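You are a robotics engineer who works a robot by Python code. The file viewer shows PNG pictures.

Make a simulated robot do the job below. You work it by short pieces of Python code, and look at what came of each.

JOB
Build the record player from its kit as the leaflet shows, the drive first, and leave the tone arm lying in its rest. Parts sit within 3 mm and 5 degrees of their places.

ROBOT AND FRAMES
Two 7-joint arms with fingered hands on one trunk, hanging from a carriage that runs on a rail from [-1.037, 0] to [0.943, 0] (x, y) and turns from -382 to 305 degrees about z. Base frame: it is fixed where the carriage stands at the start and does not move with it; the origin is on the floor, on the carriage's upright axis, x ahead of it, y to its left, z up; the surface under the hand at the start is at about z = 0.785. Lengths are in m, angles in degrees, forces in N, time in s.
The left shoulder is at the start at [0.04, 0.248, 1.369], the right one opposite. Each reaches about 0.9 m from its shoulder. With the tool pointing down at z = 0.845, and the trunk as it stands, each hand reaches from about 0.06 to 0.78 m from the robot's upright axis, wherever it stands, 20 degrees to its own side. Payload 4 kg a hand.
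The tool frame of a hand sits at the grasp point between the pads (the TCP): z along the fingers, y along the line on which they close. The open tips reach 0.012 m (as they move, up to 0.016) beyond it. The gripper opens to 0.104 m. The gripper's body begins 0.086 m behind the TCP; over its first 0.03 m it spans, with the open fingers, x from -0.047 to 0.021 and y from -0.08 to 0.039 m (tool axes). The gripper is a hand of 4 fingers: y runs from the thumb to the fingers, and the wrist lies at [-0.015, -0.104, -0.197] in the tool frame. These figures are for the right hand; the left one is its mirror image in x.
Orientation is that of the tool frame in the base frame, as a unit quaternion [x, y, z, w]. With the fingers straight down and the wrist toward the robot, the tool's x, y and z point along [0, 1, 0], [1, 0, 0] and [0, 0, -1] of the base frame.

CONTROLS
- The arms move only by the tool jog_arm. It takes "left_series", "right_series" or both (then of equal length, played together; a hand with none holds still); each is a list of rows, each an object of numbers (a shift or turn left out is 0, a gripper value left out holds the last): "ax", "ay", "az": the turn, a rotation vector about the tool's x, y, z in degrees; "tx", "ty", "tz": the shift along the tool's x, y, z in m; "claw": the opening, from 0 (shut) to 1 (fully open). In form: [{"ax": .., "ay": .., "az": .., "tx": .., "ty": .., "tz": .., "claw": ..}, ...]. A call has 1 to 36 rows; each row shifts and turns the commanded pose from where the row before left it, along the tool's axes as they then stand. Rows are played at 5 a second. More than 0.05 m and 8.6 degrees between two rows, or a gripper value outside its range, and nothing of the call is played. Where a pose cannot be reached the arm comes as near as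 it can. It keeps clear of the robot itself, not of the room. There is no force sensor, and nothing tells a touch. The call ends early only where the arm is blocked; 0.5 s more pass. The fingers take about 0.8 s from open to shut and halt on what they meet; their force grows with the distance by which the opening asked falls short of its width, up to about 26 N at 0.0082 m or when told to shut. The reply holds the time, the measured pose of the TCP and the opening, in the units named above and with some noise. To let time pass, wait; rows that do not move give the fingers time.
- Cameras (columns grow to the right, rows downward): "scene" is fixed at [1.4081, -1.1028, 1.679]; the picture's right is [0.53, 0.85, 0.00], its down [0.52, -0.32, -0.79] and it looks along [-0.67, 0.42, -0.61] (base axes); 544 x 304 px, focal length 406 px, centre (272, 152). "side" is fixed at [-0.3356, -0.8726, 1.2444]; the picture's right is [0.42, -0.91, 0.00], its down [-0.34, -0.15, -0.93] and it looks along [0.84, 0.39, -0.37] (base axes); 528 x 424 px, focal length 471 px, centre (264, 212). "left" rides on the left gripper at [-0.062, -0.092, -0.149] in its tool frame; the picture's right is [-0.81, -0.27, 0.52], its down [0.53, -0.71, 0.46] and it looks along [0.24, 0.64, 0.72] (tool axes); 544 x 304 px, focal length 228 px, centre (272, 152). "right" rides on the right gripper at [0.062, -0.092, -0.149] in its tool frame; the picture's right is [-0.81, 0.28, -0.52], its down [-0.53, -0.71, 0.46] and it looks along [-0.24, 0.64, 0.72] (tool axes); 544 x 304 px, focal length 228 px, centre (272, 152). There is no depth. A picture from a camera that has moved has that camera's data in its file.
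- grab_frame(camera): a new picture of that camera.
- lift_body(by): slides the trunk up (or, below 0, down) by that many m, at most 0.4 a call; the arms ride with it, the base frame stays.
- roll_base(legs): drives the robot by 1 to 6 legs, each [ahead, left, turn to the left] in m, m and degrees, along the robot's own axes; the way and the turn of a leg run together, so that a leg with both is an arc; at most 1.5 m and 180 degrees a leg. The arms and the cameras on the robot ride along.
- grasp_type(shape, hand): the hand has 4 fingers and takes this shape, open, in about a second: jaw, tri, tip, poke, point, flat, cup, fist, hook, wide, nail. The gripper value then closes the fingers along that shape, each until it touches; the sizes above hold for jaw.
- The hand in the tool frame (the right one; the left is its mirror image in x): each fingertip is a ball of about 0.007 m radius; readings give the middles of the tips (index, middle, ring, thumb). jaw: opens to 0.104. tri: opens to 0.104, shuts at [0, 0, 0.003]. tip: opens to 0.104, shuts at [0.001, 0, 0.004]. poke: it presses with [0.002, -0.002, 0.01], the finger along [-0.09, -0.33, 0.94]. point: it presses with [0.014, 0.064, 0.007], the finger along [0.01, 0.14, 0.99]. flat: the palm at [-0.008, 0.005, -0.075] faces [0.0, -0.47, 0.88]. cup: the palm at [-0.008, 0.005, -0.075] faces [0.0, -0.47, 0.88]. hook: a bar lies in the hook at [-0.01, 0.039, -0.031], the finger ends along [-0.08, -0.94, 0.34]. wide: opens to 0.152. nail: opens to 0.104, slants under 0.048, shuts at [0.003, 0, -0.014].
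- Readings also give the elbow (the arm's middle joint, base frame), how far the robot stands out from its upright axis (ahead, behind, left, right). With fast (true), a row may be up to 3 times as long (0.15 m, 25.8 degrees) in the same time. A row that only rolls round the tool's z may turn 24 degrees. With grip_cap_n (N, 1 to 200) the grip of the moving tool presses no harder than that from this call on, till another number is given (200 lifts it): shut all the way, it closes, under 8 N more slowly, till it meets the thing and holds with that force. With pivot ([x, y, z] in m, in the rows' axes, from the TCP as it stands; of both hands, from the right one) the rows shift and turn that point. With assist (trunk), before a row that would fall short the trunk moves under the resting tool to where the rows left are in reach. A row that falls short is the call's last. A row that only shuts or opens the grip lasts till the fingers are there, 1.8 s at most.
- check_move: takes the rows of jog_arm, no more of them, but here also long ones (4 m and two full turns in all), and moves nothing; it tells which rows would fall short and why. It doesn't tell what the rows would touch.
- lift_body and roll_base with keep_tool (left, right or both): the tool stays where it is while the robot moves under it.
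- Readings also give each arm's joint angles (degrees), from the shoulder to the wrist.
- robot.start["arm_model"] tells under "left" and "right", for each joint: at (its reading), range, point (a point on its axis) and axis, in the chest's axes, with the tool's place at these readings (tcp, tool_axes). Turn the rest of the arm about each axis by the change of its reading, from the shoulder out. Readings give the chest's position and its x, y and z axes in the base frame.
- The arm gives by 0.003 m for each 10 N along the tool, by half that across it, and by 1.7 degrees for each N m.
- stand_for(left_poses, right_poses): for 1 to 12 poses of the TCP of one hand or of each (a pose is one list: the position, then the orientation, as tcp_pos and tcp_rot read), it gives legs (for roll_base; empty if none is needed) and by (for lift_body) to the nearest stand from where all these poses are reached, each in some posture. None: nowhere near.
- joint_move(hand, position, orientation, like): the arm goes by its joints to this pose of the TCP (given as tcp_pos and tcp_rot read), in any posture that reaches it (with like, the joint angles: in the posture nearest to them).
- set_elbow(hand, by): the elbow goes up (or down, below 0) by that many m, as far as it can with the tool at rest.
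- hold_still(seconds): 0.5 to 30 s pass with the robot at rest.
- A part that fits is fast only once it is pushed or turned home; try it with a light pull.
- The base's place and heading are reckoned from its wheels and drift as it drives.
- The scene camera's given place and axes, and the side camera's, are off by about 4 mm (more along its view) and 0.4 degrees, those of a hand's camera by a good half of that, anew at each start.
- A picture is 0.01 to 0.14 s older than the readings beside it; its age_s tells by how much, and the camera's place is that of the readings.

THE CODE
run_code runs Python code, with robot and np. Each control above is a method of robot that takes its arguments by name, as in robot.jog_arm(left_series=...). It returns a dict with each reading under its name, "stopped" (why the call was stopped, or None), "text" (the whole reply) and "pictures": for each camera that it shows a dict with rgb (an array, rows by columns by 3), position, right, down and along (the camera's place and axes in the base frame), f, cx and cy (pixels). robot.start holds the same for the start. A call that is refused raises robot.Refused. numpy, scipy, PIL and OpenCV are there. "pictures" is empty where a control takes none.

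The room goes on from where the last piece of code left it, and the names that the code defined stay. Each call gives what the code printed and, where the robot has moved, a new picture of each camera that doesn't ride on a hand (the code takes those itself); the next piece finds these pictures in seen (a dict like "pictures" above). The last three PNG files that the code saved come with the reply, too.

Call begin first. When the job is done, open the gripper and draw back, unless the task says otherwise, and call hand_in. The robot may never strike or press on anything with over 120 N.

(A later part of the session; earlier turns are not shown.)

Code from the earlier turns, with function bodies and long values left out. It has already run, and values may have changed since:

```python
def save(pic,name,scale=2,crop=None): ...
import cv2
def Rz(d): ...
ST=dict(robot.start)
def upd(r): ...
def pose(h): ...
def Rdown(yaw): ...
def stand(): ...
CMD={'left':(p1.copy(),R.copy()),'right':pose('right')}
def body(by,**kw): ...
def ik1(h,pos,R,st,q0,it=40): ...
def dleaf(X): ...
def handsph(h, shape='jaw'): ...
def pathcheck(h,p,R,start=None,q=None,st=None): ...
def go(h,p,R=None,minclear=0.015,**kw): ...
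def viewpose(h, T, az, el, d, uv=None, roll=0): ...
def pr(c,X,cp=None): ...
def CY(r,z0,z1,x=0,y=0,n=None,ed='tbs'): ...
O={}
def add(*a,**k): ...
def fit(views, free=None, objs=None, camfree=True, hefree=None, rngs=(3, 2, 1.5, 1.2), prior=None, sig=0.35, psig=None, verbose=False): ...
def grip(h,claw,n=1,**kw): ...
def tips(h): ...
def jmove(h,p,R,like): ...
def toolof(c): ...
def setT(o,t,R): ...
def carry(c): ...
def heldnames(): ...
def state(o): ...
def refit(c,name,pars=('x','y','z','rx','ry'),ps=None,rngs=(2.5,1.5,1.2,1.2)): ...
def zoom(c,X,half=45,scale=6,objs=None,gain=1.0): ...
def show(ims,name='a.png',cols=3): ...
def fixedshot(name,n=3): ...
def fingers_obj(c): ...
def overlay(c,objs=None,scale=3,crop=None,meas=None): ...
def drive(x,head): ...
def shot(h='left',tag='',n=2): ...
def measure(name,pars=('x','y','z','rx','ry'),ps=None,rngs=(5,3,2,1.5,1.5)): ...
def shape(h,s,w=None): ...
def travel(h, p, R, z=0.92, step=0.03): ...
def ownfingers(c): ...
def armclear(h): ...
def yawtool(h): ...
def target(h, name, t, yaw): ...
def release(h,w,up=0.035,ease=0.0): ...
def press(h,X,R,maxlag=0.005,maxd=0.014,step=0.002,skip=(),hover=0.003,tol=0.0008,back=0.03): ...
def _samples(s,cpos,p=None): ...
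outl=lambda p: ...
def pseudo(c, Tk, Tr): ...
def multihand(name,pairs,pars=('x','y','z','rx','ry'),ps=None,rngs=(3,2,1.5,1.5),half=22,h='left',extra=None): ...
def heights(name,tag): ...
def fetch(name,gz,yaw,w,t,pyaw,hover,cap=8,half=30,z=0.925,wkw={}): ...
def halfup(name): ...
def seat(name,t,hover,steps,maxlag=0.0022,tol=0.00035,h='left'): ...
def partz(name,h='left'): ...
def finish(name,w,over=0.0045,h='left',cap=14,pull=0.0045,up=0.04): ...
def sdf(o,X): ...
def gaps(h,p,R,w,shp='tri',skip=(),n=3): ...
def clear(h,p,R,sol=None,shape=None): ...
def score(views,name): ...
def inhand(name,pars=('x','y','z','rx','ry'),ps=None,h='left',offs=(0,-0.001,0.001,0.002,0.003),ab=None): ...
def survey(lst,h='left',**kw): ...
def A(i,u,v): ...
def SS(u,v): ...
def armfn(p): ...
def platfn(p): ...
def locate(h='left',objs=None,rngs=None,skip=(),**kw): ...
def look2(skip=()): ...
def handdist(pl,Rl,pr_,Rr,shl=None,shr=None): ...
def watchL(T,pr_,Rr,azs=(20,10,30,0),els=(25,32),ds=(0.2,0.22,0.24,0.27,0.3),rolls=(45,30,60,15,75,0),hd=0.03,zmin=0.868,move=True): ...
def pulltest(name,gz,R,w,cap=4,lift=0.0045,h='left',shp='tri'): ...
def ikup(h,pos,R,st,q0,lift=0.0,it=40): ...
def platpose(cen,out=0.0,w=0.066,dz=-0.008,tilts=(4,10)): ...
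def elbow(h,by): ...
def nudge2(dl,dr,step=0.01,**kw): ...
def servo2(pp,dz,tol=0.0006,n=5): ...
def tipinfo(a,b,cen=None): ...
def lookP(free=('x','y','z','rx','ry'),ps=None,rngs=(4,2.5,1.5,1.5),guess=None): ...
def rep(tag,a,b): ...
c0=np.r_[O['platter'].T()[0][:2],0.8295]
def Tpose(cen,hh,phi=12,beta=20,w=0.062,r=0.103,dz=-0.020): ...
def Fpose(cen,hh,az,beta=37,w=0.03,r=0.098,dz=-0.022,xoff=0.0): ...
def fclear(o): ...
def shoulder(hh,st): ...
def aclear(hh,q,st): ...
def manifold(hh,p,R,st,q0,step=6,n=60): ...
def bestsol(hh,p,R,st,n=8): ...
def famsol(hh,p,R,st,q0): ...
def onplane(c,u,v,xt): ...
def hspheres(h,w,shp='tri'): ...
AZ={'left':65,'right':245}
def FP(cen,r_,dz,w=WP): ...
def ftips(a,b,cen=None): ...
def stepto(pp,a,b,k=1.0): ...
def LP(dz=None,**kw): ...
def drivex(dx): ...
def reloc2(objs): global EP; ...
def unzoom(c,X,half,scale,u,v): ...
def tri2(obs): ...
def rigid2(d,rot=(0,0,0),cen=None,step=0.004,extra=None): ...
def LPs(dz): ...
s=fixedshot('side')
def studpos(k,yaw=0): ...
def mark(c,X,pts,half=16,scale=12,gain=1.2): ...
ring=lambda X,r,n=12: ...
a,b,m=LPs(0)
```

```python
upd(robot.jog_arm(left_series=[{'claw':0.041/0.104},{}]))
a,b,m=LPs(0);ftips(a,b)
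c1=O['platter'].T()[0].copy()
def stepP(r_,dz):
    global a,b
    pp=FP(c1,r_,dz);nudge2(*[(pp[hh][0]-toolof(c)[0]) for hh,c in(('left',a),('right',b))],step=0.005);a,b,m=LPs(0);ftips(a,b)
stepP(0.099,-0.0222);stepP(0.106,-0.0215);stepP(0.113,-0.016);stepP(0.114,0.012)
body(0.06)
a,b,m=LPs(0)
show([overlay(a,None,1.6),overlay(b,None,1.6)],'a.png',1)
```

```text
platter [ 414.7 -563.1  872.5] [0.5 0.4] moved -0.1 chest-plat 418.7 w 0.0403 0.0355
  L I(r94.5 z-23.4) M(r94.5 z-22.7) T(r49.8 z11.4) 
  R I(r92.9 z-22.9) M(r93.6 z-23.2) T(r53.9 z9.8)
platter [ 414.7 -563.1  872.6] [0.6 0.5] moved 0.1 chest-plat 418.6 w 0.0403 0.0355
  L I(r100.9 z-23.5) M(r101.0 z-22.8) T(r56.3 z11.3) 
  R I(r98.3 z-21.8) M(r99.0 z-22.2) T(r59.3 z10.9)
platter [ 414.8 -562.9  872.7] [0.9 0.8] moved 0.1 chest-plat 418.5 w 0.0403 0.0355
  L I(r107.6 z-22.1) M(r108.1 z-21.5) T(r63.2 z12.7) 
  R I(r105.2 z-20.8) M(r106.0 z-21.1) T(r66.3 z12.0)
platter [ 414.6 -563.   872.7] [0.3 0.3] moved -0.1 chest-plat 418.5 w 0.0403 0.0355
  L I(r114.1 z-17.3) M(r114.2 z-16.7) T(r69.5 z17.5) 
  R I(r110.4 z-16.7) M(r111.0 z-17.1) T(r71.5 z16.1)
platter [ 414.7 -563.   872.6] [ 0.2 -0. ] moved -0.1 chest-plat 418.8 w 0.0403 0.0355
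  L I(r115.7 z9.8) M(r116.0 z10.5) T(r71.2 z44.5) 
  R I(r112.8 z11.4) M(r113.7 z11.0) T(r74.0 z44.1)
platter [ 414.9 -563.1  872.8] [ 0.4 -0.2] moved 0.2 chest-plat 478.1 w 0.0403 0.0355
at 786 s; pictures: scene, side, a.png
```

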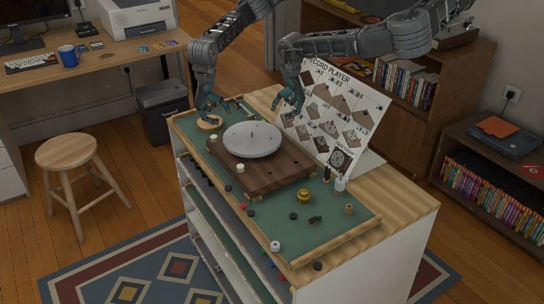

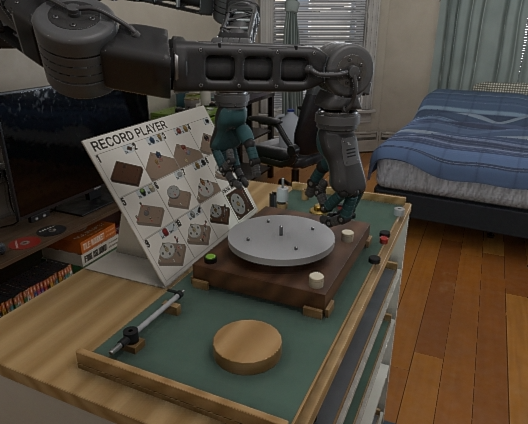

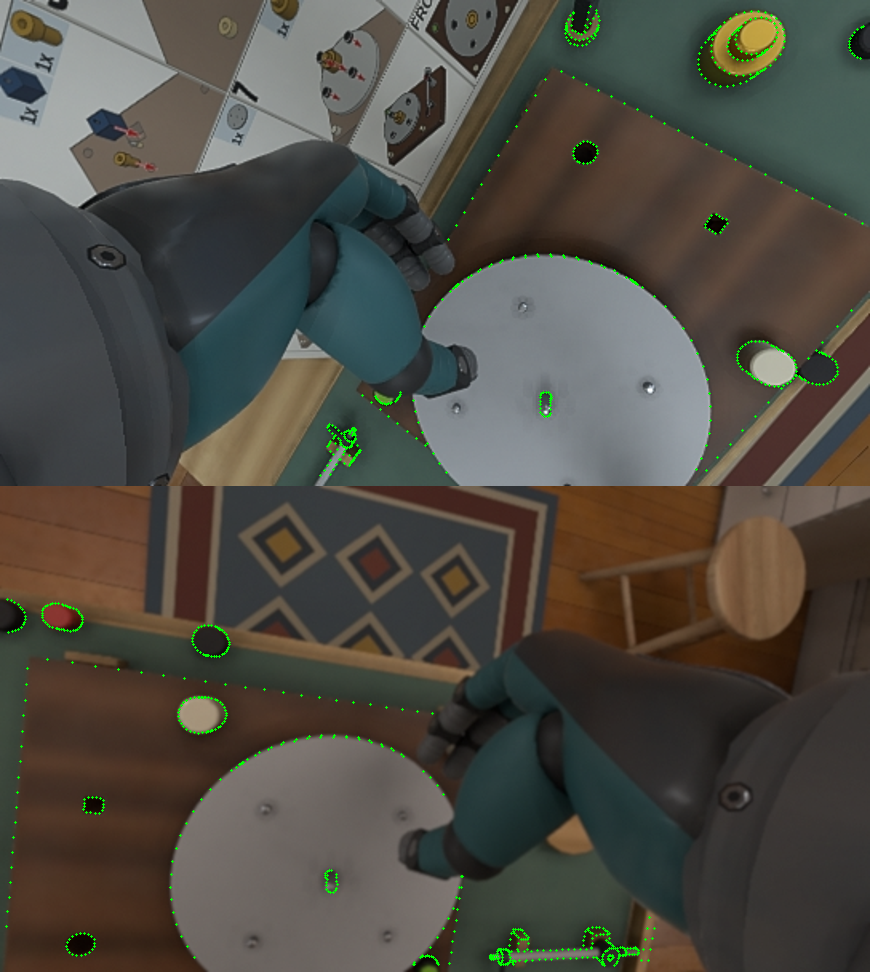

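```python
setT(O['platter'],np.array([0.4145,-0.5632,0.8726]),Rz(1.0))
print(CMD['left'][0],CMD['right'][0],stand())
go('right',[0.24,-0.68,0.97],Rdown(280));print(ST['right_joint angles'])
seq=[(np.array([0.50,-0.52,0.97]),Fpose(c0,'left',136)[1]),(np.array([0.53,-0.55,0.97]),Fpose(c0,'left',208)[1]),(np.array([0.58,-0.58,0.95]),Rdown(250))]
s_=CMD['left'];q=ST['left_joint angles']
for p,R in seq:
    r=pathcheck('left',p,R,start=s_,q=q);print(r,handdist(p,R,*CMD['right']));s_=(p,R);q=r[3]
for p,R in seq:
    go('left',p,R);print(ST['left_joint angles'],ST['left_elbow'],armclear('left'))
st=stand()
for x,hd in ((0.45,-77),(0.45,-88),(0.45,-100)): print([round(aclear(k,ST[k+'_joint angles'],(x,hd,st[2]))[0],3) for k in AZ])
```

```text
[ 0.4522 -0.4762  0.9626] [ 0.3701 -0.6558  0.9645] (0.4216, np.float64(-77.17287657707753), 1.3509)
right at [ 0.2432 -0.6752  0.9687] err mm/deg [ 3.2  4.8 -1.3] [ 0.  -0.1  0.3] w 0.0355
[46.6, 54.1, -60.1, 91.5, 41.0, -54.5, 44.0]
(0.104, 0.937, 27.2, array([ 72.,   4., -92.,  71.,  74., -81., -78.])) 0.11553587874549762
(0.125, 0.943, 21.4, array([ 72.,  -2., -86.,  50.,  73., -82., -23.])) 0.13938798159453267
(0.085, 0.939, 28.7, array([ 55.,  26., -73.,  84.,  43., -53.,  27.])) 0.22911398031261745
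left at [ 0.5021 -0.5189  0.9695] err mm/deg [ 2.1  1.1 -0.5] [0.2 0.  0.2] w 0.0403
[78.4, 3.8, -100.9, 71.6, 82.5, -75.5, -76.8] [0.7364, -0.2953, 1.2809] 0.159
left at [ 0.5337 -0.5493  0.9698] err mm/deg [ 3.7  0.7 -0.2] [ 0.1 -0.   0.1] w 0.0403
[76.0, -1.2, -95.5, 49.8, 82.6, -77.3, -22.3] [0.7033, -0.2995, 1.2729] 0.149
left at [ 0.5813 -0.5804  0.9506] err mm/deg [ 1.3 -0.4  0.6] [ 0.2  0.2 -0.3] w 0.0403
[69.5, 27.5, -93.6, 83.5, 51.0, -43.3, 37.5] [0.8531, -0.2307, 1.2438] 0.128
[0.14, 0.207]
[0.151, 0.223]
[0.167, 0.252]
at 796 s; pictures: scene, side
```

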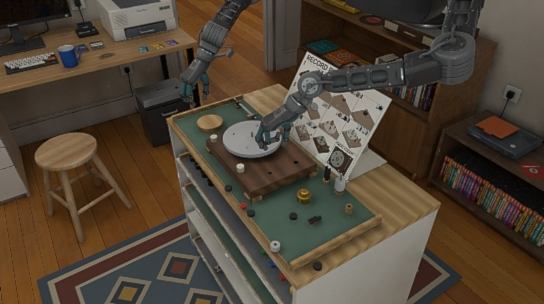

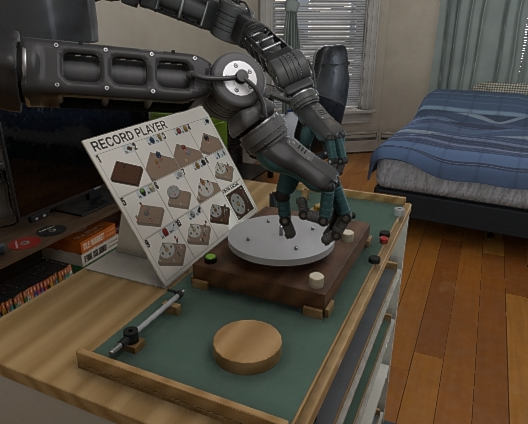

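```python
QL0=[60,27,-85,83,51,-50,20]
def okpose(p,yaw,st,hh='left',q0=QL0):
    r=famsol(hh,np.array(p),Rdown(yaw),st,q0);return None if r is None else (r[0],r[1])
Tw=O['weight'].T();setT(O['weight'],O['platter'].T()[0],np.eye(3))
for k in range(4):
    print(k,[(yw,gaps('left',studpos(k,1)+[0,0,0.0117],Rdown(yw),0.036,skip=('platter',),n=1)[0][1]) for yw in range(150,300,15)])
setT(O['weight'],*Tw)
for nm in('padA','padB','padC','padD','cap','cw'):
    print(nm,[(yw,)+gaps('left',O[nm].T()[0]+[0,0,0.0117],Rdown(yw),0.036,skip=(nm,),n=1)[0] for yw in range(165,330,15)])
print('weight',[(yw,)+gaps('left',O['weight'].T()[0]+[0,0,0.015],Rdown(yw),0.056,skip=('weight',),n=1)[0] for yw in range(165,330,15)])
```

```text
0 [(150, 16.1), (165, 12.7), (180, 8.6), (195, -0.9), (210, -5.1), (225, -4.1), (240, -5.3), (255, -1.9), (270, 7.2), (285, 16.8)]
1 [(150, 4.8), (165, 9.9), (180, 17.2), (195, 17.3), (210, 18.3), (225, 20.6), (240, 16.1), (255, 12.7), (270, 8.6), (285, -0.9)]
2 [(150, 29.1), (165, 24.0), (180, 18.3), (195, 10.8), (210, 5.3), (225, 3.2), (240, 4.8), (255, 9.9), (270, 17.2), (285, 23.4)]
3 [(150, -5.3), (165, -1.9), (180, 7.2), (195, 17.0), (210, 21.1), (225, 26.4), (240, 29.2), (255, 24.0), (270, 18.3), (285, 10.8)]
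padA [(165, 'weight', 20.4), (180, 'head', 18.2), (195, 'head', 12.3), (210, 'head', 9.4), (225, 'head', 11.3), (240, 'head', 16.6), (255, 'head', 23.4), (270, 'weight', 26.4), (285, 'weight', 21.1), (300, 'weight', 18.8), (315, 'weight', 20.1)]
padB [(165, 'cap', -7.4), (180, 'cap', -7.4), (195, 'cap', -7.4), (210, 'cap', -7.4), (225, 'cap', -2.8), (240, 'cap', 4.6), (255, 'cap', 11.5), (270, 'cap', 18.3), (285, 'plinth', 24.7), (300, 'plinth', 16.5), (315, 'plinth', 9.5)]
padC [(165, 'plinth', 1.4), (180, 'plinth', 14.0), (195, 'plinth', 13.1), (210, 'plinth', 4.9), (225, 'plinth', -2.1), (240, 'plinth', -7.5), (255, 'plinth', -11.0), (270, 'plinth', -12.2), (285, 'plinth', -11.2), (300, 'plinth', -8.0), (315, 'plinth', -2.8)]
padD [(165, 'rim', -10.4), (180, 'rim', -10.5), (195, 'rim', -10.4), (210, 'rim', -11.9), (225, 'rim', -10.7), (240, 'rim', -12.3), (255, 'rim', -4.4), (270, 'rim', 6.4), (285, 'rim', 5.4), (300, 'rim', -2.5), (315, 'rim', -9.0)]
cap [(165, 'padB', -2.0), (180, 'padB', -6.3), (195, 'padB', -6.4), (210, 'padB', -2.3), (225, 'padB', 3.7), (240, 'padB', 10.2), (255, 'plinth', 5.2), (270, 'plinth', -3.5), (285, 'plinth', -12.2), (300, 'plinth', -8.9), (315, 'plinth', -3.7)]
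cw [(165, 'rim', 32.1), (180, 'rim', 30.6), (195, 'rim', 31.7), (210, 'rim', 34.9), (225, 'rim', 40.0), (240, 'rim', 46.7), (255, 'rim', 49.0), (270, 'rim', 45.9), (285, 'rim', 39.3), (300, 'rim', 35.0), (315, 'rim', 33.5)]
weight [(165, 'plinth', 12.6), (180, 'plinth', 13.0), (195, 'plinth', 12.6), (210, 'plinth', 15.8), (225, 'plinth', 22.6), (240, 'plinth', 32.6), (255, 'padA', 34.9), (270, 'padA', 25.7), (285, 'padA', 20.2), (300, 'padA', 20.6), (315, 'padA', 19.6)]
at 796 s; pictures: none, as the robot has not moved
```

```python
PS7=[('W',O['weight'].T()[0]+[0,0,0.015],255),('A',O['padA'].T()[0]+[0,0,0.012],270),('B',O['padB'].T()[0]+[0,0,0.012],282),('C',O['padC'].T()[0]+[0,0,0.012],195),('D',O['padD'].T()[0]+[0,0,0.012],277),
     ('sp',c1+[0,0,0.03],220),('s0',studpos(0,1)+[0,0,0.015],180),('s1',studpos(1,1)+[0,0,0.015],205),('s2',studpos(2,1)+[0,0,0.015],195),('s3',studpos(3,1)+[0,0,0.015],225)]
for st in[(0.45,-100,1.32),(0.5,-110,1.30),(0.5,-120,1.30),(0.55,-115,1.30),(0.55,-125,1.32),(0.6,-125,1.30)]:
    print(st,[(n_,okpose(p,y,st)) for n_,p,y in PS7])
```

```text
(0.45, -100, 1.32) [('W', (44.4, 0.112)), ('A', (57.9, 0.147)), ('B', (51.4, 0.126)), ('C', None), ('D', (58.6, 0.149)), ('sp', (51.5, 0.13)), ('s0', (53.7, 0.145)), ('s1', (51.6, 0.128)), ('s2', (44.8, 0.123)), ('s3', (53.6, 0.142))]
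(0.5, -110, 1.3) [('W', (33.9, 0.09)), ('A', (45.8, 0.125)), ('B', (59.4, 0.141)), ('C', (34.5, 0.115)), ('D', (65.3, 0.184)), ('sp', (44.5, 0.116)), ('s0', (45.1, 0.16)), ('s1', (46.5, 0.119)), ('s2', (54.8, 0.133)), ('s3', (49.8, 0.131))]
(0.5, -120, 1.3) [('W', (28.6, 0.118)), ('A', (39.7, 0.154)), ('B', (58.9, 0.148)), ('C', (51.5, 0.126)), ('D', (58.2, 0.179)), ('sp', (35.4, 0.092)), ('s0', (36.3, 0.091)), ('s1', (37.3, 0.094)), ('s2', (58.1, 0.142)), ('s3', (40.4, 0.106))]
(0.55, -115, 1.3) [('W', (31.0, 0.087)), ('A', (41.9, 0.114)), ('B', (59.8, 0.16)), ('C', (41.3, 0.133)), ('D', (57.7, 0.197)), ('sp', (45.5, 0.115)), ('s0', (44.7, 0.174)), ('s1', (48.4, 0.126)), ('s2', (54.7, 0.147)), ('s3', (49.6, 0.127))]
(0.55, -125, 1.32) [('W', (28.9, 0.115)), ('A', (39.2, 0.173)), ('B', (59.4, 0.17)), ('C', (53.7, 0.151)), ('D', (54.3, 0.203)), ('sp', (38.4, 0.108)), ('s0', (38.2, 0.109)), ('s1', (41.2, 0.109)), ('s2', (61.2, 0.161)), ('s3', (42.5, 0.114))]
(0.6, -125, 1.3) [('W', (26.2, 0.111)), ('A', (36.1, 0.173)), ('B', (56.5, 0.179)), ('C', (53.7, 0.158)), ('D', (49.3, 0.197)), ('sp', (42.6, 0.115)), ('s0', (40.7, 0.116)), ('s1', (46.1, 0.116)), ('s2', (62.3, 0.156)), ('s3', (45.5, 0.122))]
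at 796 s; pictures: none, as the robot has not moved
```

```python
st=stand()
for x,hd in ((0.5,-77),(0.5,-90),(0.5,-100),(0.5,-112)): print([round(aclear(k,ST[k+'_joint angles'],(x,hd,st[2]))[0],3) for k in AZ],dleaf(np.array([Rz(hd-st[1])@(pose('left')[0]+pose('left')[1]@[-0.062,-0.092,-0.149]-[st[0],0,0])+[x,0,0]])))
drive(0.5,-112)
print(pose('left')[0],pose('right')[0])
shape('right','fist')
go('left',[0.52,-0.58,0.95],Rdown(235));print(ST['left_joint angles'],armclear('left'))
def fistgaps(hh,p,R,skip=(),n=2):
    s=handsph(hh,'fist');X=s[:,:3]@R.T+p;out={'leaf':(dleaf(X)-s[:,3]).min(),'mat':(X[:,2]-s[:,3]).min()-0.795}
    for k,o in O.items():
        if o.on and k not in skip and k not in heldnames() and not hasattr(o,'hand'): out[k]=(sdf(o,X)-s[:,3]).min()
    return [(k,round(float(v)*1000,1)) for k,v in sorted(out.items(),key=lambda kv:kv[1])[:n]]
for az in(150,165):
  for roll in(-30,-45,-60):
    p,R=viewpose('right',c1+[0,0,0.02],az,20,0.24,uv=(130,140),roll=roll);o=ik1('right',p,R,stand(),[46,40,-69,72,-20,53,41])
    print(az,roll,np.round(p,3),fistgaps('right',p,R),o and o[:2],o and aclear('right',o[1],stand())[0])
```

```text
[0.164, 0.176] [0.2318]
[0.169, 0.188] [0.2447]
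[0.181, 0.209] [0.2397]
[0.18, 0.245] [0.2167]
stand (0.4987, np.float64(-112.4515026931112), 1.352)
[ 0.2947 -0.5663  0.9497] [-0.0372 -0.4491  0.968 ]
left at [ 0.5181 -0.5773  0.9514] err mm/deg [-1.9  2.7  1.4] [-0.1  0.4 -0.2] w 0.0403
[63.9, 61.8, -92.1, 110.0, 36.5, -45.3, 57.4] 0.199
150 -30 [ 0.296 -0.614  0.931] [('platter', 65.1), ('plinth', 88.3)] (36.8, array([ 49.,  14., -70.,  45., -22.,  37.,  65.])) 0.08644728859271787
150 -45 [ 0.307 -0.613  0.956] [('platter', 77.6), ('plinth', 104.5)] (38.3, array([ 48.,  15., -68.,  51., -24.,  38.,  53.])) 0.08415855768524623
150 -60 [ 0.32  -0.606  0.978] [('platter', 90.2), ('plinth', 119.9)] (40.1, array([ 47.,  17., -66.,  56., -26.,  40.,  41.])) 0.08885962389742957
165 -30 [ 0.313 -0.643  0.931] [('platter', 65.1), ('knobB', 81.6)] None None
165 -45 [ 0.323 -0.64   0.956] [('platter', 77.6), ('knobB', 101.6)] None None
165 -60 [ 0.334 -0.629  0.978] [('platter', 90.2), ('knobB', 117.7)] None None
at 803 s; pictures: scene, side
```

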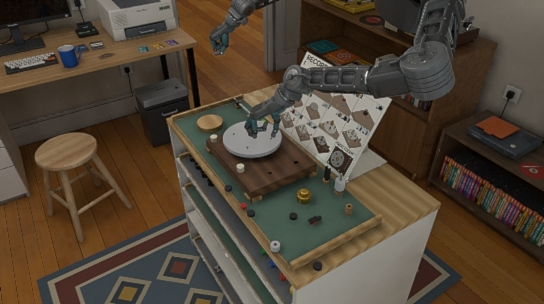

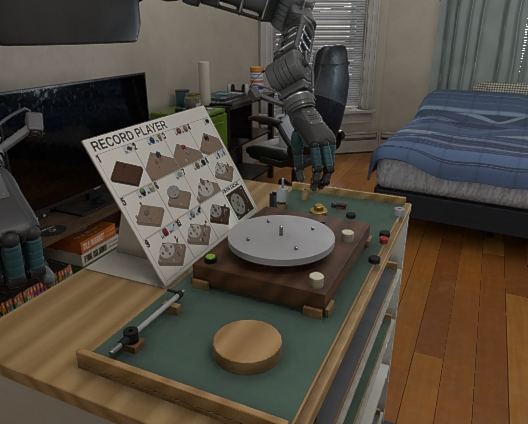

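```python
go('right',[-0.03,-0.47,1.05],CMD['right'][1])
p,R=viewpose('right',c1+[0,0,0.02],150,20,0.24,uv=(130,140),roll=-45)
jmove('right',[0.02,-0.55,1.05],R,[47,30,-68,70,-24,50,53])
go('right',p+[-0.02,0,0.04],R)
go('left',[0.56,-0.58,0.975],Rdown(235))
body(-0.035);print(stand(),armclear('left'),armclear('right'))
a,b=reloc2([k for k in O if O[k].on and O[k].use and not hasattr(O[k],'hand')])
show([overlay(a,None,1.6),overlay(b,None,1.6)],'a.png',1)
```

```text
right at [-0.0279 -0.4685  1.0504] err mm/deg [2.1 1.5 0.4] [0.1 0.1 0. ] w 0.0962
ik (35.6, array([ 59.,  34., -63.,  38., -24.,  70.,  61.]), array([ 0.0105, -0.1111,  1.2158]), array([-0.1439, -0.4113,  1.113 ]))
right at [ 0.0203 -0.5501  1.0507] [ 0.3 -0.1  0.7] [ 0.1 -0.1  0.2] [59.1, 34.0, -64.1, 36.6, -22.5, 70.3, 60.0] [0.0111, -0.1127, 1.2205]
right at [ 0.2912 -0.6126  0.9926] err mm/deg [ 4.6  0.6 -3.2] [0.1 0.  0.1] w 0.0962
left at [ 0.5589 -0.5791  0.9736] err mm/deg [-1.1  0.9 -1.4] [-0.1  0.4 -0.3] w 0.0403
(0.4982, np.float64(-112.46957636782452), 1.3192) 0.193 0.105
left [-1.  -1.1  0.3] [-0.03 -0.17 -0.1 ] {'plinth': (0.38, 62), 'knobA': (0.46, 20), 'knobB': (0.21, 26), 'padB': (0.18, 24), 'sub': (0.39, 13), 'platter': (0.16, 140), 'lamp': (0.29, 19)}
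right [ 0.3 -1.1  0.4] [ 0.26  0.1  -0.01] {'plinth': (0.49, 26), 'knobA': (0.22, 7), 'knobB': (0.54, 17), 'padA': (0.58, 14), 'padD': (0.14, 6), 'cw': (0.61, 27), 'weight': (0.58, 41), 'sub': (0.3, 7), 'rim': (0.6, 35), 'platter': (0.3, 55)}
left [-0.7 -0.1  0.3] [-0.03 -0.17 -0.1 ] {'plinth': (0.38, 62), 'knobA': (0.45, 20), 'knobB': (0.24, 26), 'padB': (0.18, 24), 'sub': (0.39, 13), 'platter': (0.16, 140), 'lamp': (0.29, 19)}
right [ 0.6 -0.1  0.3] [0.27 0.07 0.02] {'plinth': (0.52, 28), 'knobA': (0.26, 7), 'knobB': (0.53, 17), 'padA': (0.56, 14), 'padD': (0.29, 8), 'cw': (0.55, 25), 'weight': (0.61, 41), 'sub': (0.3, 7), 'rim': (0.59, 35), 'platter': (0.29, 55)}
EP [ 0.4964 -0.5048] 0.01986873131626499
at 812 s; pictures: scene, side, a.png
```

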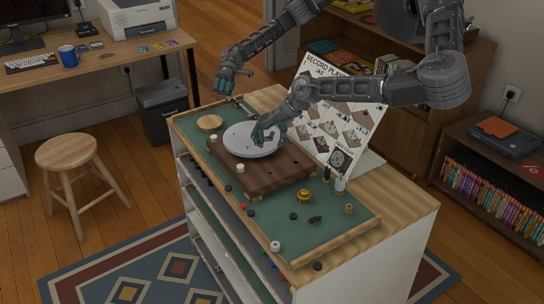

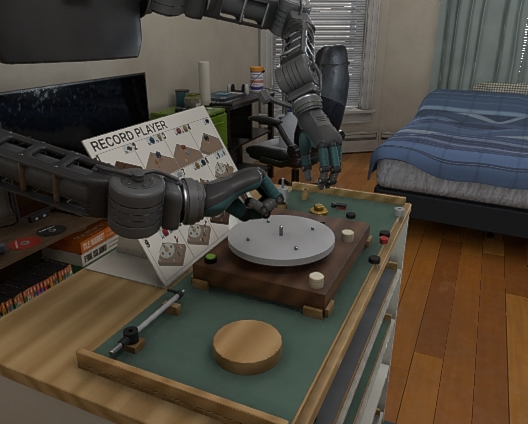

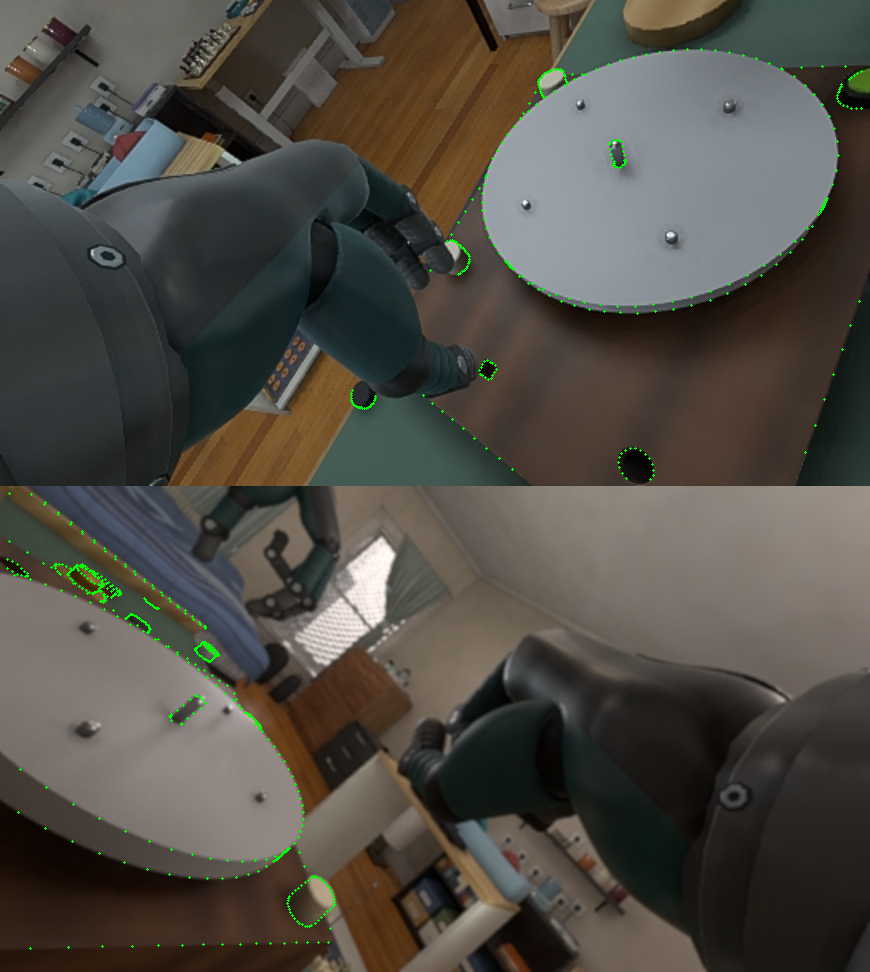

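```python
def platfn(p):
    L=[CY(p.r,-p.t,0,n=72)]
    for k in range(4):
        a_=np.pi/4+k*np.pi/2;L.append(CY(p.pr,0.0005,p.ph,p.R*np.cos(a_),p.R*np.sin(a_),n=12,ed='sB'))
    return L
print([k for k,v in vars(O['platter']).items()])
Tp=O['platter'].T();pp_=dict(O['platter'].p)
add('platter',platfn,Tp[0],**{k:pp_[k] for k in('r','t','R','pr','ph')});setT(O['platter'],*Tp)
v1=shot('left',n=4);v2=shot('right',n=4);fingers_obj(v1);fingers_obj(v2)
go('left',[0.50,-0.64,0.94],Rdown(200),quiet=True);v3=shot('left',n=4);v1['old']=v2['old']=True
O['hand_left'].on=False
ALL=lambda:[k for k in O if O[k].on and O[k].use and not hasattr(O[k],'hand')]
r=fit([v1,v3],{'platter':['x','y','z','rx','ry','rz','R','pr']},objs=ALL(),rngs=(3,2,1.3,1.2),verbose=True,psig={'pr':0.0005,'R':0.001,'rx':0.01,'ry':0.01});print(r,state('platter'))
def stud(k):
    p,R=O['platter'].T();an=np.pi/4+k*np.pi/2;return p+R@(O['platter'].p['R']*np.array([np.cos(an),np.sin(an),0]))
print([np.round(stud(k)*1000,1) for k in range(4)])
show([zoom(v,stud(k)+[0,0,0.003],14,12,None,1.2) for v in(v1,v3) for k in range(4)],'a.png',4)
```

```text
['name', 'fn', 'p', 'R0', 'on', 'use']
platter (0.15, 367) x=414.7(0.1) y=-563.2(0.0) z=872.5(0.1) rx=-0.1(0.1) ry=-0.0(0.1) rz=-0.0(0.0) R=65.9(0.0) pr=3.0(0.0)
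{'plinth': (0.31, 87), 'knobA': (0.39, 47), 'knobB': (0.25, 58), 'padB': (0.19, 24), 'padC': (0.2, 36), 'sub': (0.33, 27), 'platter': (0.15, 367), 'arm': (0.43, 63), 'lamp': (0.32, 56), 'blk2': (0.29, 27)} platter pos [ 414.7 -563.2  872.5] tilt [-0.   0.1] yaw 1.0
[array([ 460.5, -515.8,  872.4]), array([ 367.2, -517.4,  872.4]), array([ 368.8, -610.6,  872.6]), array([ 462.1, -609. ,  872.6])]
at 814 s; pictures: scene, side, a.png
```

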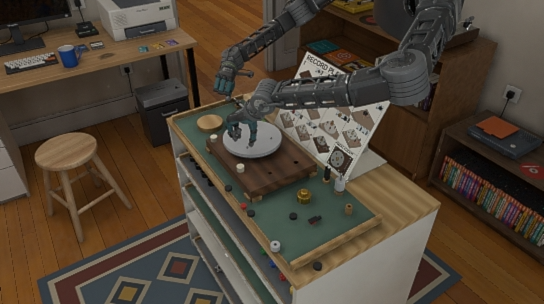

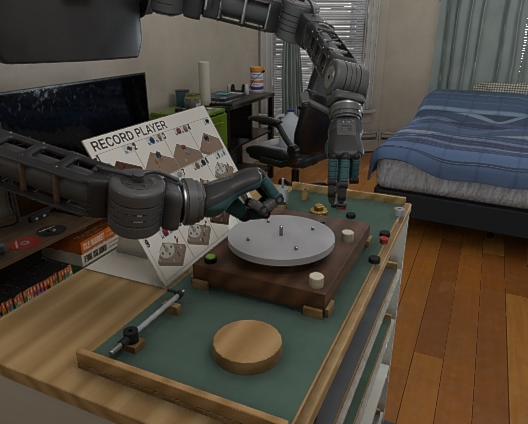

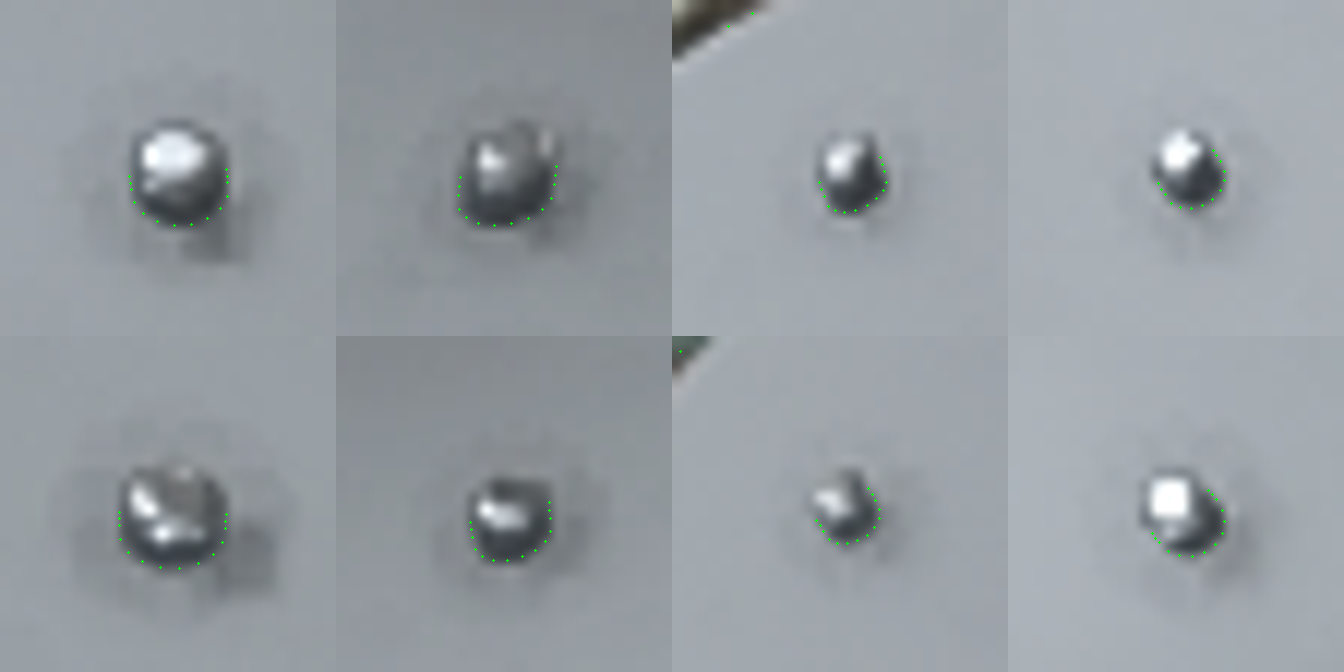

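```python
h='left'
setT(O['sub'],O['sub'].T()[0],np.eye(3))
print(refit([v1,v3],'sub',('x','y')),state('sub'))
ROBJ=['plinth','platter','knobA','knobB','lamp','sub']
g=O['weight'].T()[0]+[0,0,0.015];Rw=Rdown(258)
travel('left',g+[0,0,0.075],Rdown(215),z=0.93);w1=locate('left',skip=['weight'])
travel('left',g+[0,0,0.075],Rdown(290),z=0.90);w2=locate('left',skip=['weight'])
Tw=O['weight'].T()
add('weight',lambda p:[CY(p.r,p.b0,p.h,n=36,ed='sTB'),CY(p.r2,p.h,p.h2,ed='sT')],Tw[0],r=0.0218,h=0.0225,r2=0.0118,h2=0.0335,b0=0.0005)
r=fit([w1,w2],{'weight':['x','y','r','h','r2','h2','b0']},objs=ALL(),rngs=(3,2,1.3,1.2),verbose=True,psig={'r':0.001,'h':0.001,'r2':0.001,'h2':0.001,'b0':0.001});print(r)
X=O['weight'].T()[0]+[0,0,0.015]
show([zoom(v,X,45,5,o_,1.2) for o_ in(['weight'],[]) for v in(w1,w2)],'a.png',2)
```

```text
(0.32, 28) sub pos [ 414.2 -563.2  860.2] tilt [0. 0.] yaw 0.0
weight (0.35, 156) x=695.8(0.1) y=-545.2(0.1) r=21.5(0.1) h=23.1(0.3) r2=12.0(0.1) h2=34.3(0.3) b0=-0.8(0.4)
{'plinth': (0.39, 132), 'knobA': (0.37, 84), 'padA': (0.24, 46), 'padB': (0.19, 44), 'padC': (0.57, 11), 'cap': (0.34, 30), 'cw': (0.33, 70), 'weight': (0.35, 156), 'post': (0.42, 34), 'stand': (0.21, 26), 'rim': (0.41, 10), 'restring': (0.23, 40), 'rest': (0.4, 61), 'platter': (0.2, 96)}
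at 822 s; pictures: scene, side, a.png
```

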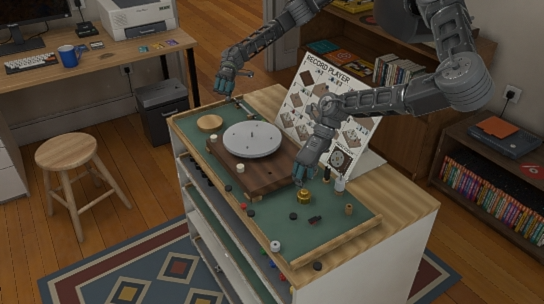

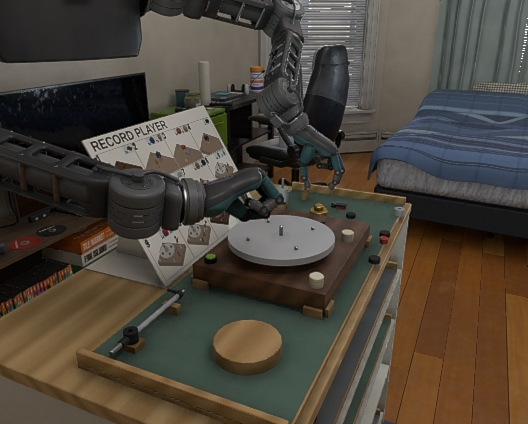

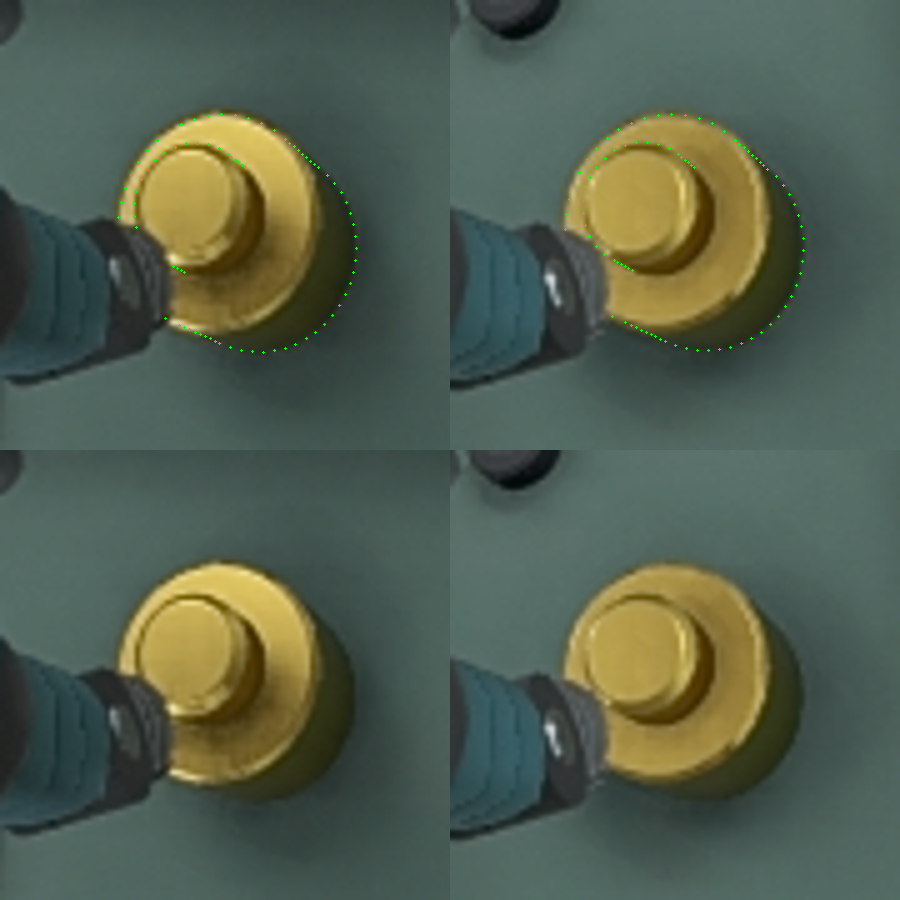

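```python
O['weight'].p['b0']=-0.0003
tW=np.array([0.41435,-0.5632,0.8725])
fetch('weight',0.017,258,0.056,tW,222,0.0225,cap=16,half=48,z=0.935,wkw=dict(azs=(150,140,160),zmin=0.895,ds=(0.24,0.26,0.28)))
print(ST['left_width'])
```

```text
seen (0.4, 78) moved [-0.   0.2  0. ]
servo 5 err [-0.44 -0.38  0.14] [-0.05  0.04 -0.19]
before (0.39, 47) weight pos [ 695.6 -545.5  794.9] tilt [1.2 1.7] yaw -0.0
closed (0.3, 36) weight pos [ 695.5 -545.9  794.9] tilt [1.2 3.1] yaw -0.0 w 0.035 [[-9.3, 24.4, 4.0], [9.3, 25.5, 3.9], [-0.3, -25.6, 3.0]]
lifted (0.37, 39) weight pos [ 694.6 -545.4  807. ] tilt [1.3 2.5] yaw -0.1 shift [-0.   0.3  0. ]
watch 150 20 0.24 -45 (0.096, 0.943, 42.1)
arm 0.166 0.093
inhand 1.11 (0.36, 68) shift [-0.   0.9  0.3] [ 0.9 -1.9  0. ] weight pos [ 415.5 -561.9  898.9] tilt [-1.7 -1. ] yaw -36.1
align 10 err [0.5  0.03 0.18] [ 0.09 -0.12 -0.01]
inhand 1.12 (0.41, 72) shift [-0.2  0.  -0.1] [-0.3 -0.7  0. ] weight pos [ 413.7 -563.2  896.7] tilt [-0.6  0.4] yaw -36.0
0.0328
at 847 s; pictures: scene, side, a.png
```

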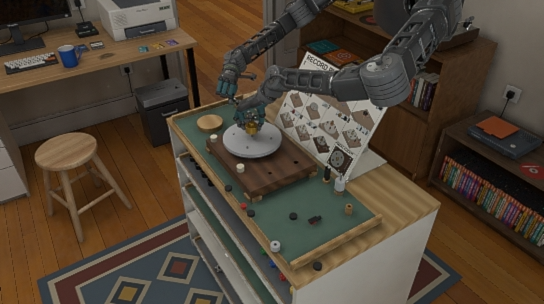

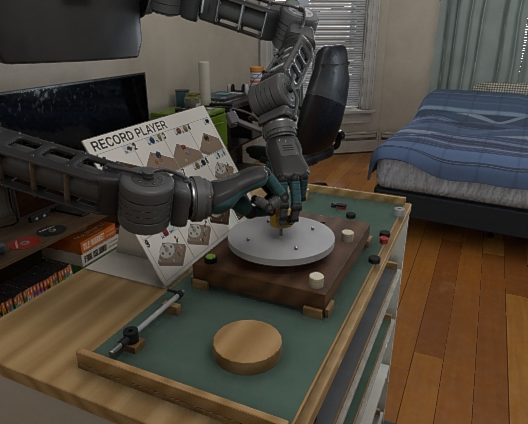

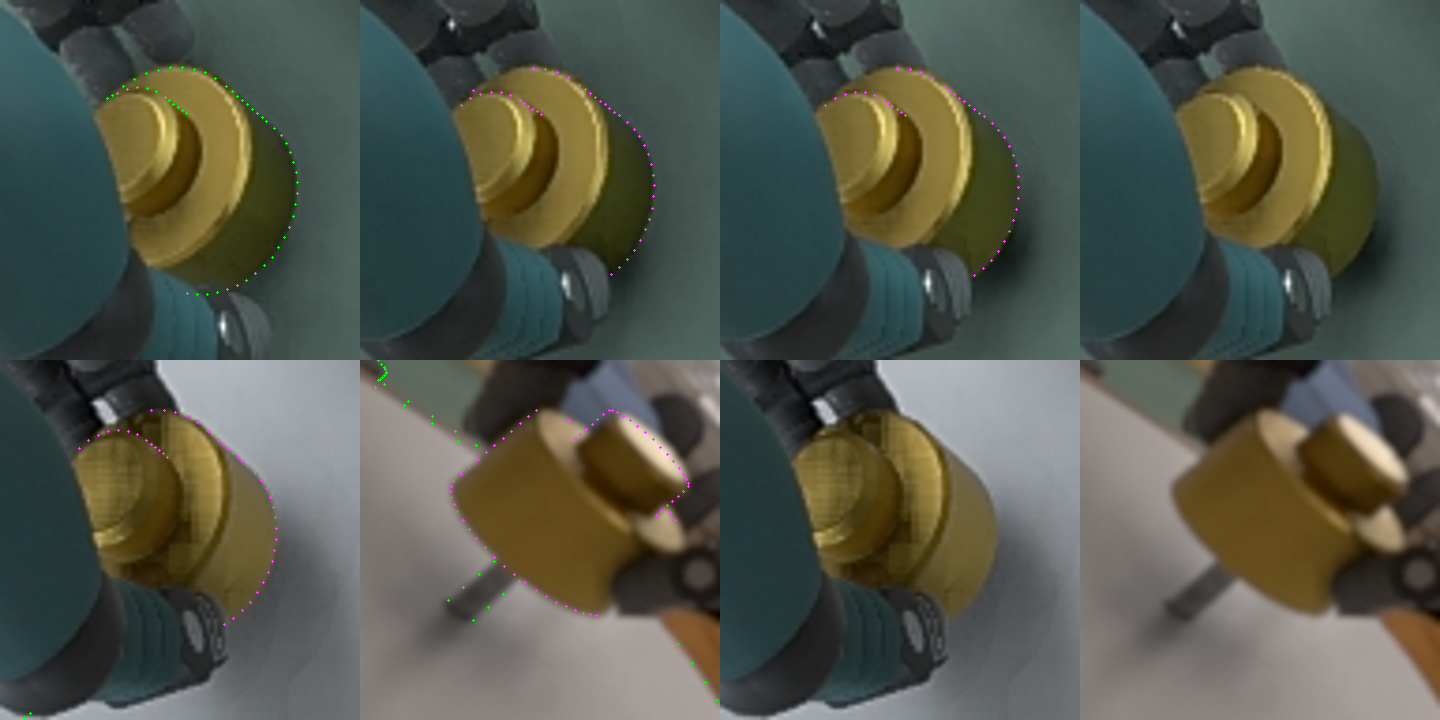

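```python
lag,im=seat('weight',tW,0.0225,[0.003,0.003,0.004,0.004,0.004,0.003,0.0015],tol=0.0004);show(im,cols=2)
```

```text
align 5 err [ 0.38 -0.04  0.17] [-0.05 -0.13  0.02]
  cmd 3.0 lag 0.5 [ 414.3 -562.3  892.4]  slip [ 0.5 -0.6 -0.6] (0.23, 39)
  cmd 6.0 lag -0.7 [ 413.4 -563.   888.1]  slip [ 0.7 -0.4 -0.1] (0.23, 40)
  cmd 10.0 lag -0.7 [ 414.3 -562.8  884.1]  slip [ 0.4 -0.6 -0.7] (0.25, 38)
  cmd 14.0 lag -0.2 [ 414.5 -562.4  880.7]  slip [ 0.5 -0.5 -0.4] (0.21, 36)
  cmd 18.0 lag -0.6 [ 414.2 -563.4  876.2]  slip [ 0.2 -0.6 -1.1] (0.21, 38)
  cmd 21.0 lag 0.3 [ 414.3 -563.3  874.1]  slip [ 0.3 -0.6 -0.9] (0.22, 37)
  cmd 22.5 lag 0.8 [ 414.3 -563.3  873.1]  slip [ 0.4 -0.3 -0. ] (0.33, 37)
at 854 s; pictures: scene, side, a.png
```

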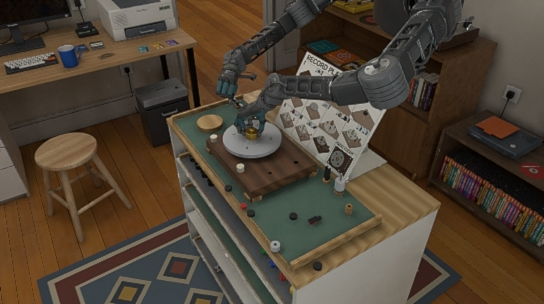

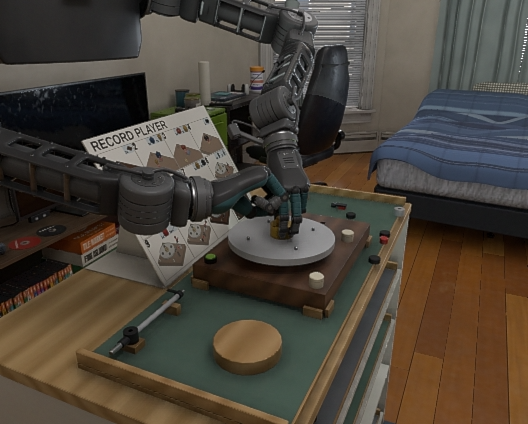

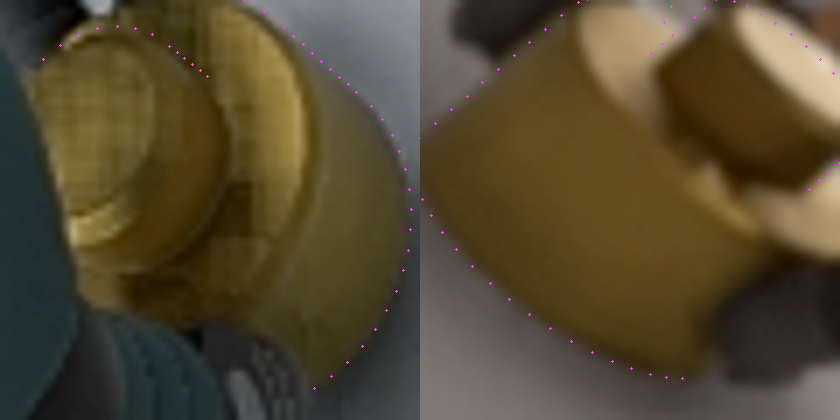

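```python
fast=finish('weight',0.056,over=0.005,cap=18,up=0.05)
```

```text
hand/part z: start 889.5/872.6 pushed 888.8/872.8 eased 889.4/872.6 pulled 894.4/874.5
measure (0.48, 93) weight pos [ 415.1 -563.6  872.5] tilt [-0.  0.] yaw -36.0
LOOSE
at 861 s; pictures: scene, side, a.png
```

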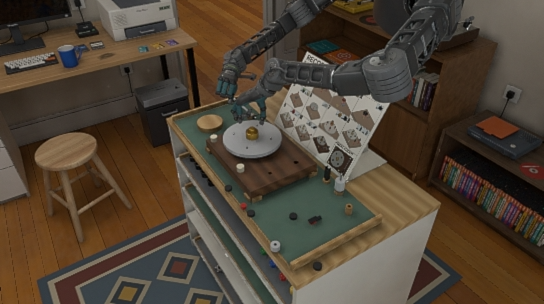

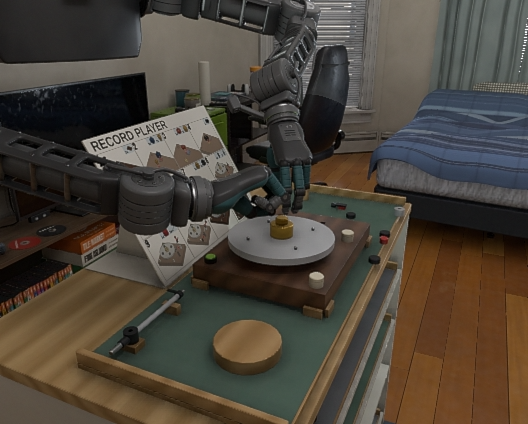

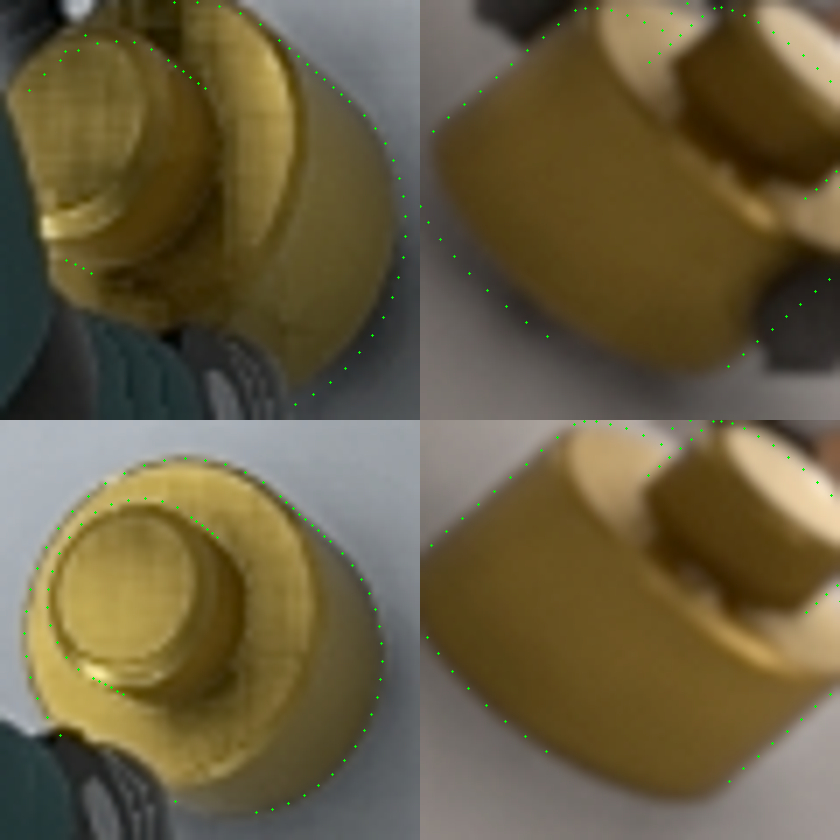

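```python
shape('left','poke');grip('left',0,grip_cap_n=200)
top=O['weight'].T()[0]+[0,0,0.0345]
c=press('left',top,Rdown(222),maxlag=0.008,maxd=0.012,step=0.0025)
im=pulltest('weight',0.017,Rdown(222),0.056,cap=5)
a,b=measure('weight',('x','y','z'))
show(im,cols=2)
```

```text
servo 1 err [ 0.65 -0.14 -0.42] [-0.02  0.22  0.17]
press cmd:tip-above-top 2:1.4 5:1.4 8:1.1 10:0.6 12:0.2 lag 9.3
servo 0 err [-0.58 -0.14 -0.35] [-0.    0.15  0.07]
pull: hand rose 2.6 part rose 2.0 w 0.0334 LOOSE
measure (0.45, 94) weight pos [ 414.3 -562.5  872.3] tilt [-0.  0.] yaw -36.0
at 881 s; pictures: scene, side, a.png
```

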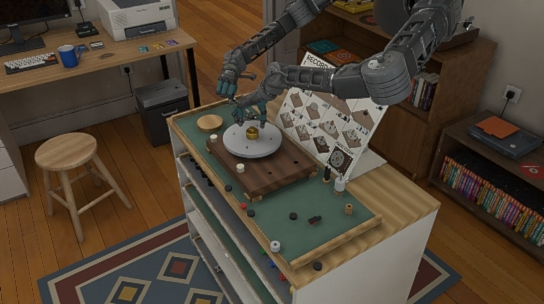

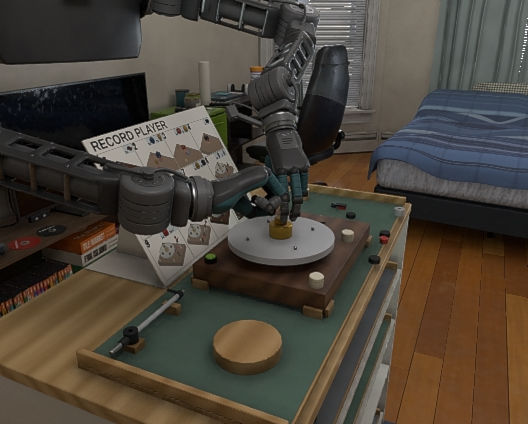

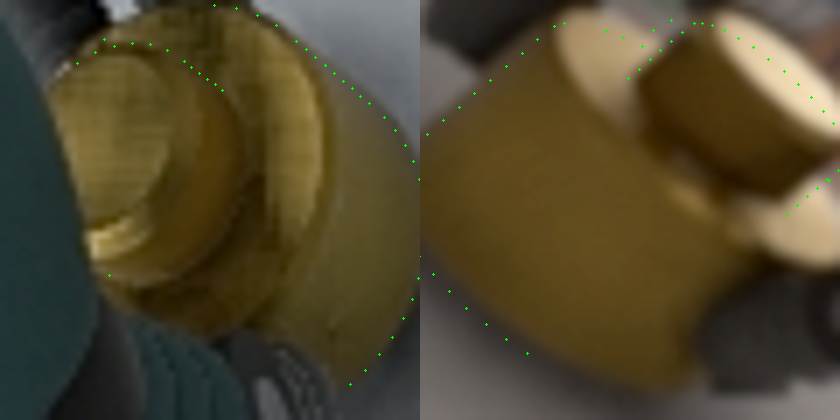

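```python
ROBJ=['plinth','platter','knobA','knobB','lamp','weight']
def replat(show_=False):
    a=shot('left',n=3);b=shot('right',n=3);carry(a);fingers_obj(a);fingers_obj(b);setT(O['platter'],*O['platter'].T())
    r=fit([a,b],{'platter':['x','y','z','rx','ry','rz']},objs=[k for k in ALL() if k not in heldnames()],rngs=(4,2.5,1.5,1.2),psig={'x':.001,'y':.001,'z':.001,'rx':.01,'ry':.01,'rz':.05})
    print(r.get('platter'),state('platter'));return a,b
go('left',[0.50,-0.60,0.935],Rdown(215),quiet=True);a,b=replat()
WK=dict(azs=(150,140,160),zmin=0.905,ds=(0.24,0.26,0.28,0.31),els=(20,25))
t=stud(3)
fetch('padA',0.0117,270,0.036,t,228,0.0075,cap=8,half=26,z=0.935,wkw=WK)
```

```text
(0.23, 251) platter pos [ 414.7 -563.1  872.4] tilt [0.6 0.3] yaw 0.0
seen (0.1, 32) moved [-0.1  0.1  0. ]
servo 3 err [0.1  0.27 0.04] [-0.05 -0.19  0.29]
before (0.2, 38) padA pos [ 739.8 -615.2  795. ] tilt [-0.7 -0.2] yaw -0.0
closed (0.36, 20) padA pos [ 740.  -614.7  795. ] tilt [0.8 1.2] yaw -0.0 w 0.0185 [[-8.8, 14.2, 4.1], [9.0, 15.5, 4.4], [0.0, -18.7, 3.1]]
lifted (0.24, 17) padA pos [ 740.4 -616.9  805.6] tilt [-1.   0.5] yaw 0.0 shift [ 0.2 -1.3  0. ]
watch 150 20 0.24 -45 (0.044, 0.928, 26.7)
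arm 0.171 0.038
inhand 1.45 (0.17, 25) shift [ 0.6 -0.4  0.1] [-1.1 -0.1  0. ] padA pos [ 460.4 -609.8  884.3] tilt [0.  0.9] yaw -41.5
align 1 err [ 0.19  0.55 -0.09] [-0.17  0.12 -0.03]
inhand 1.29 (0.2, 23) shift [-0.2  0.2  0.1] [-0.2  0.8  0. ] padA pos [ 460.9 -610.   881.9] tilt [ 0.7 -0. ] yaw -41.5
at 902 s; pictures: scene, side, a.png
```

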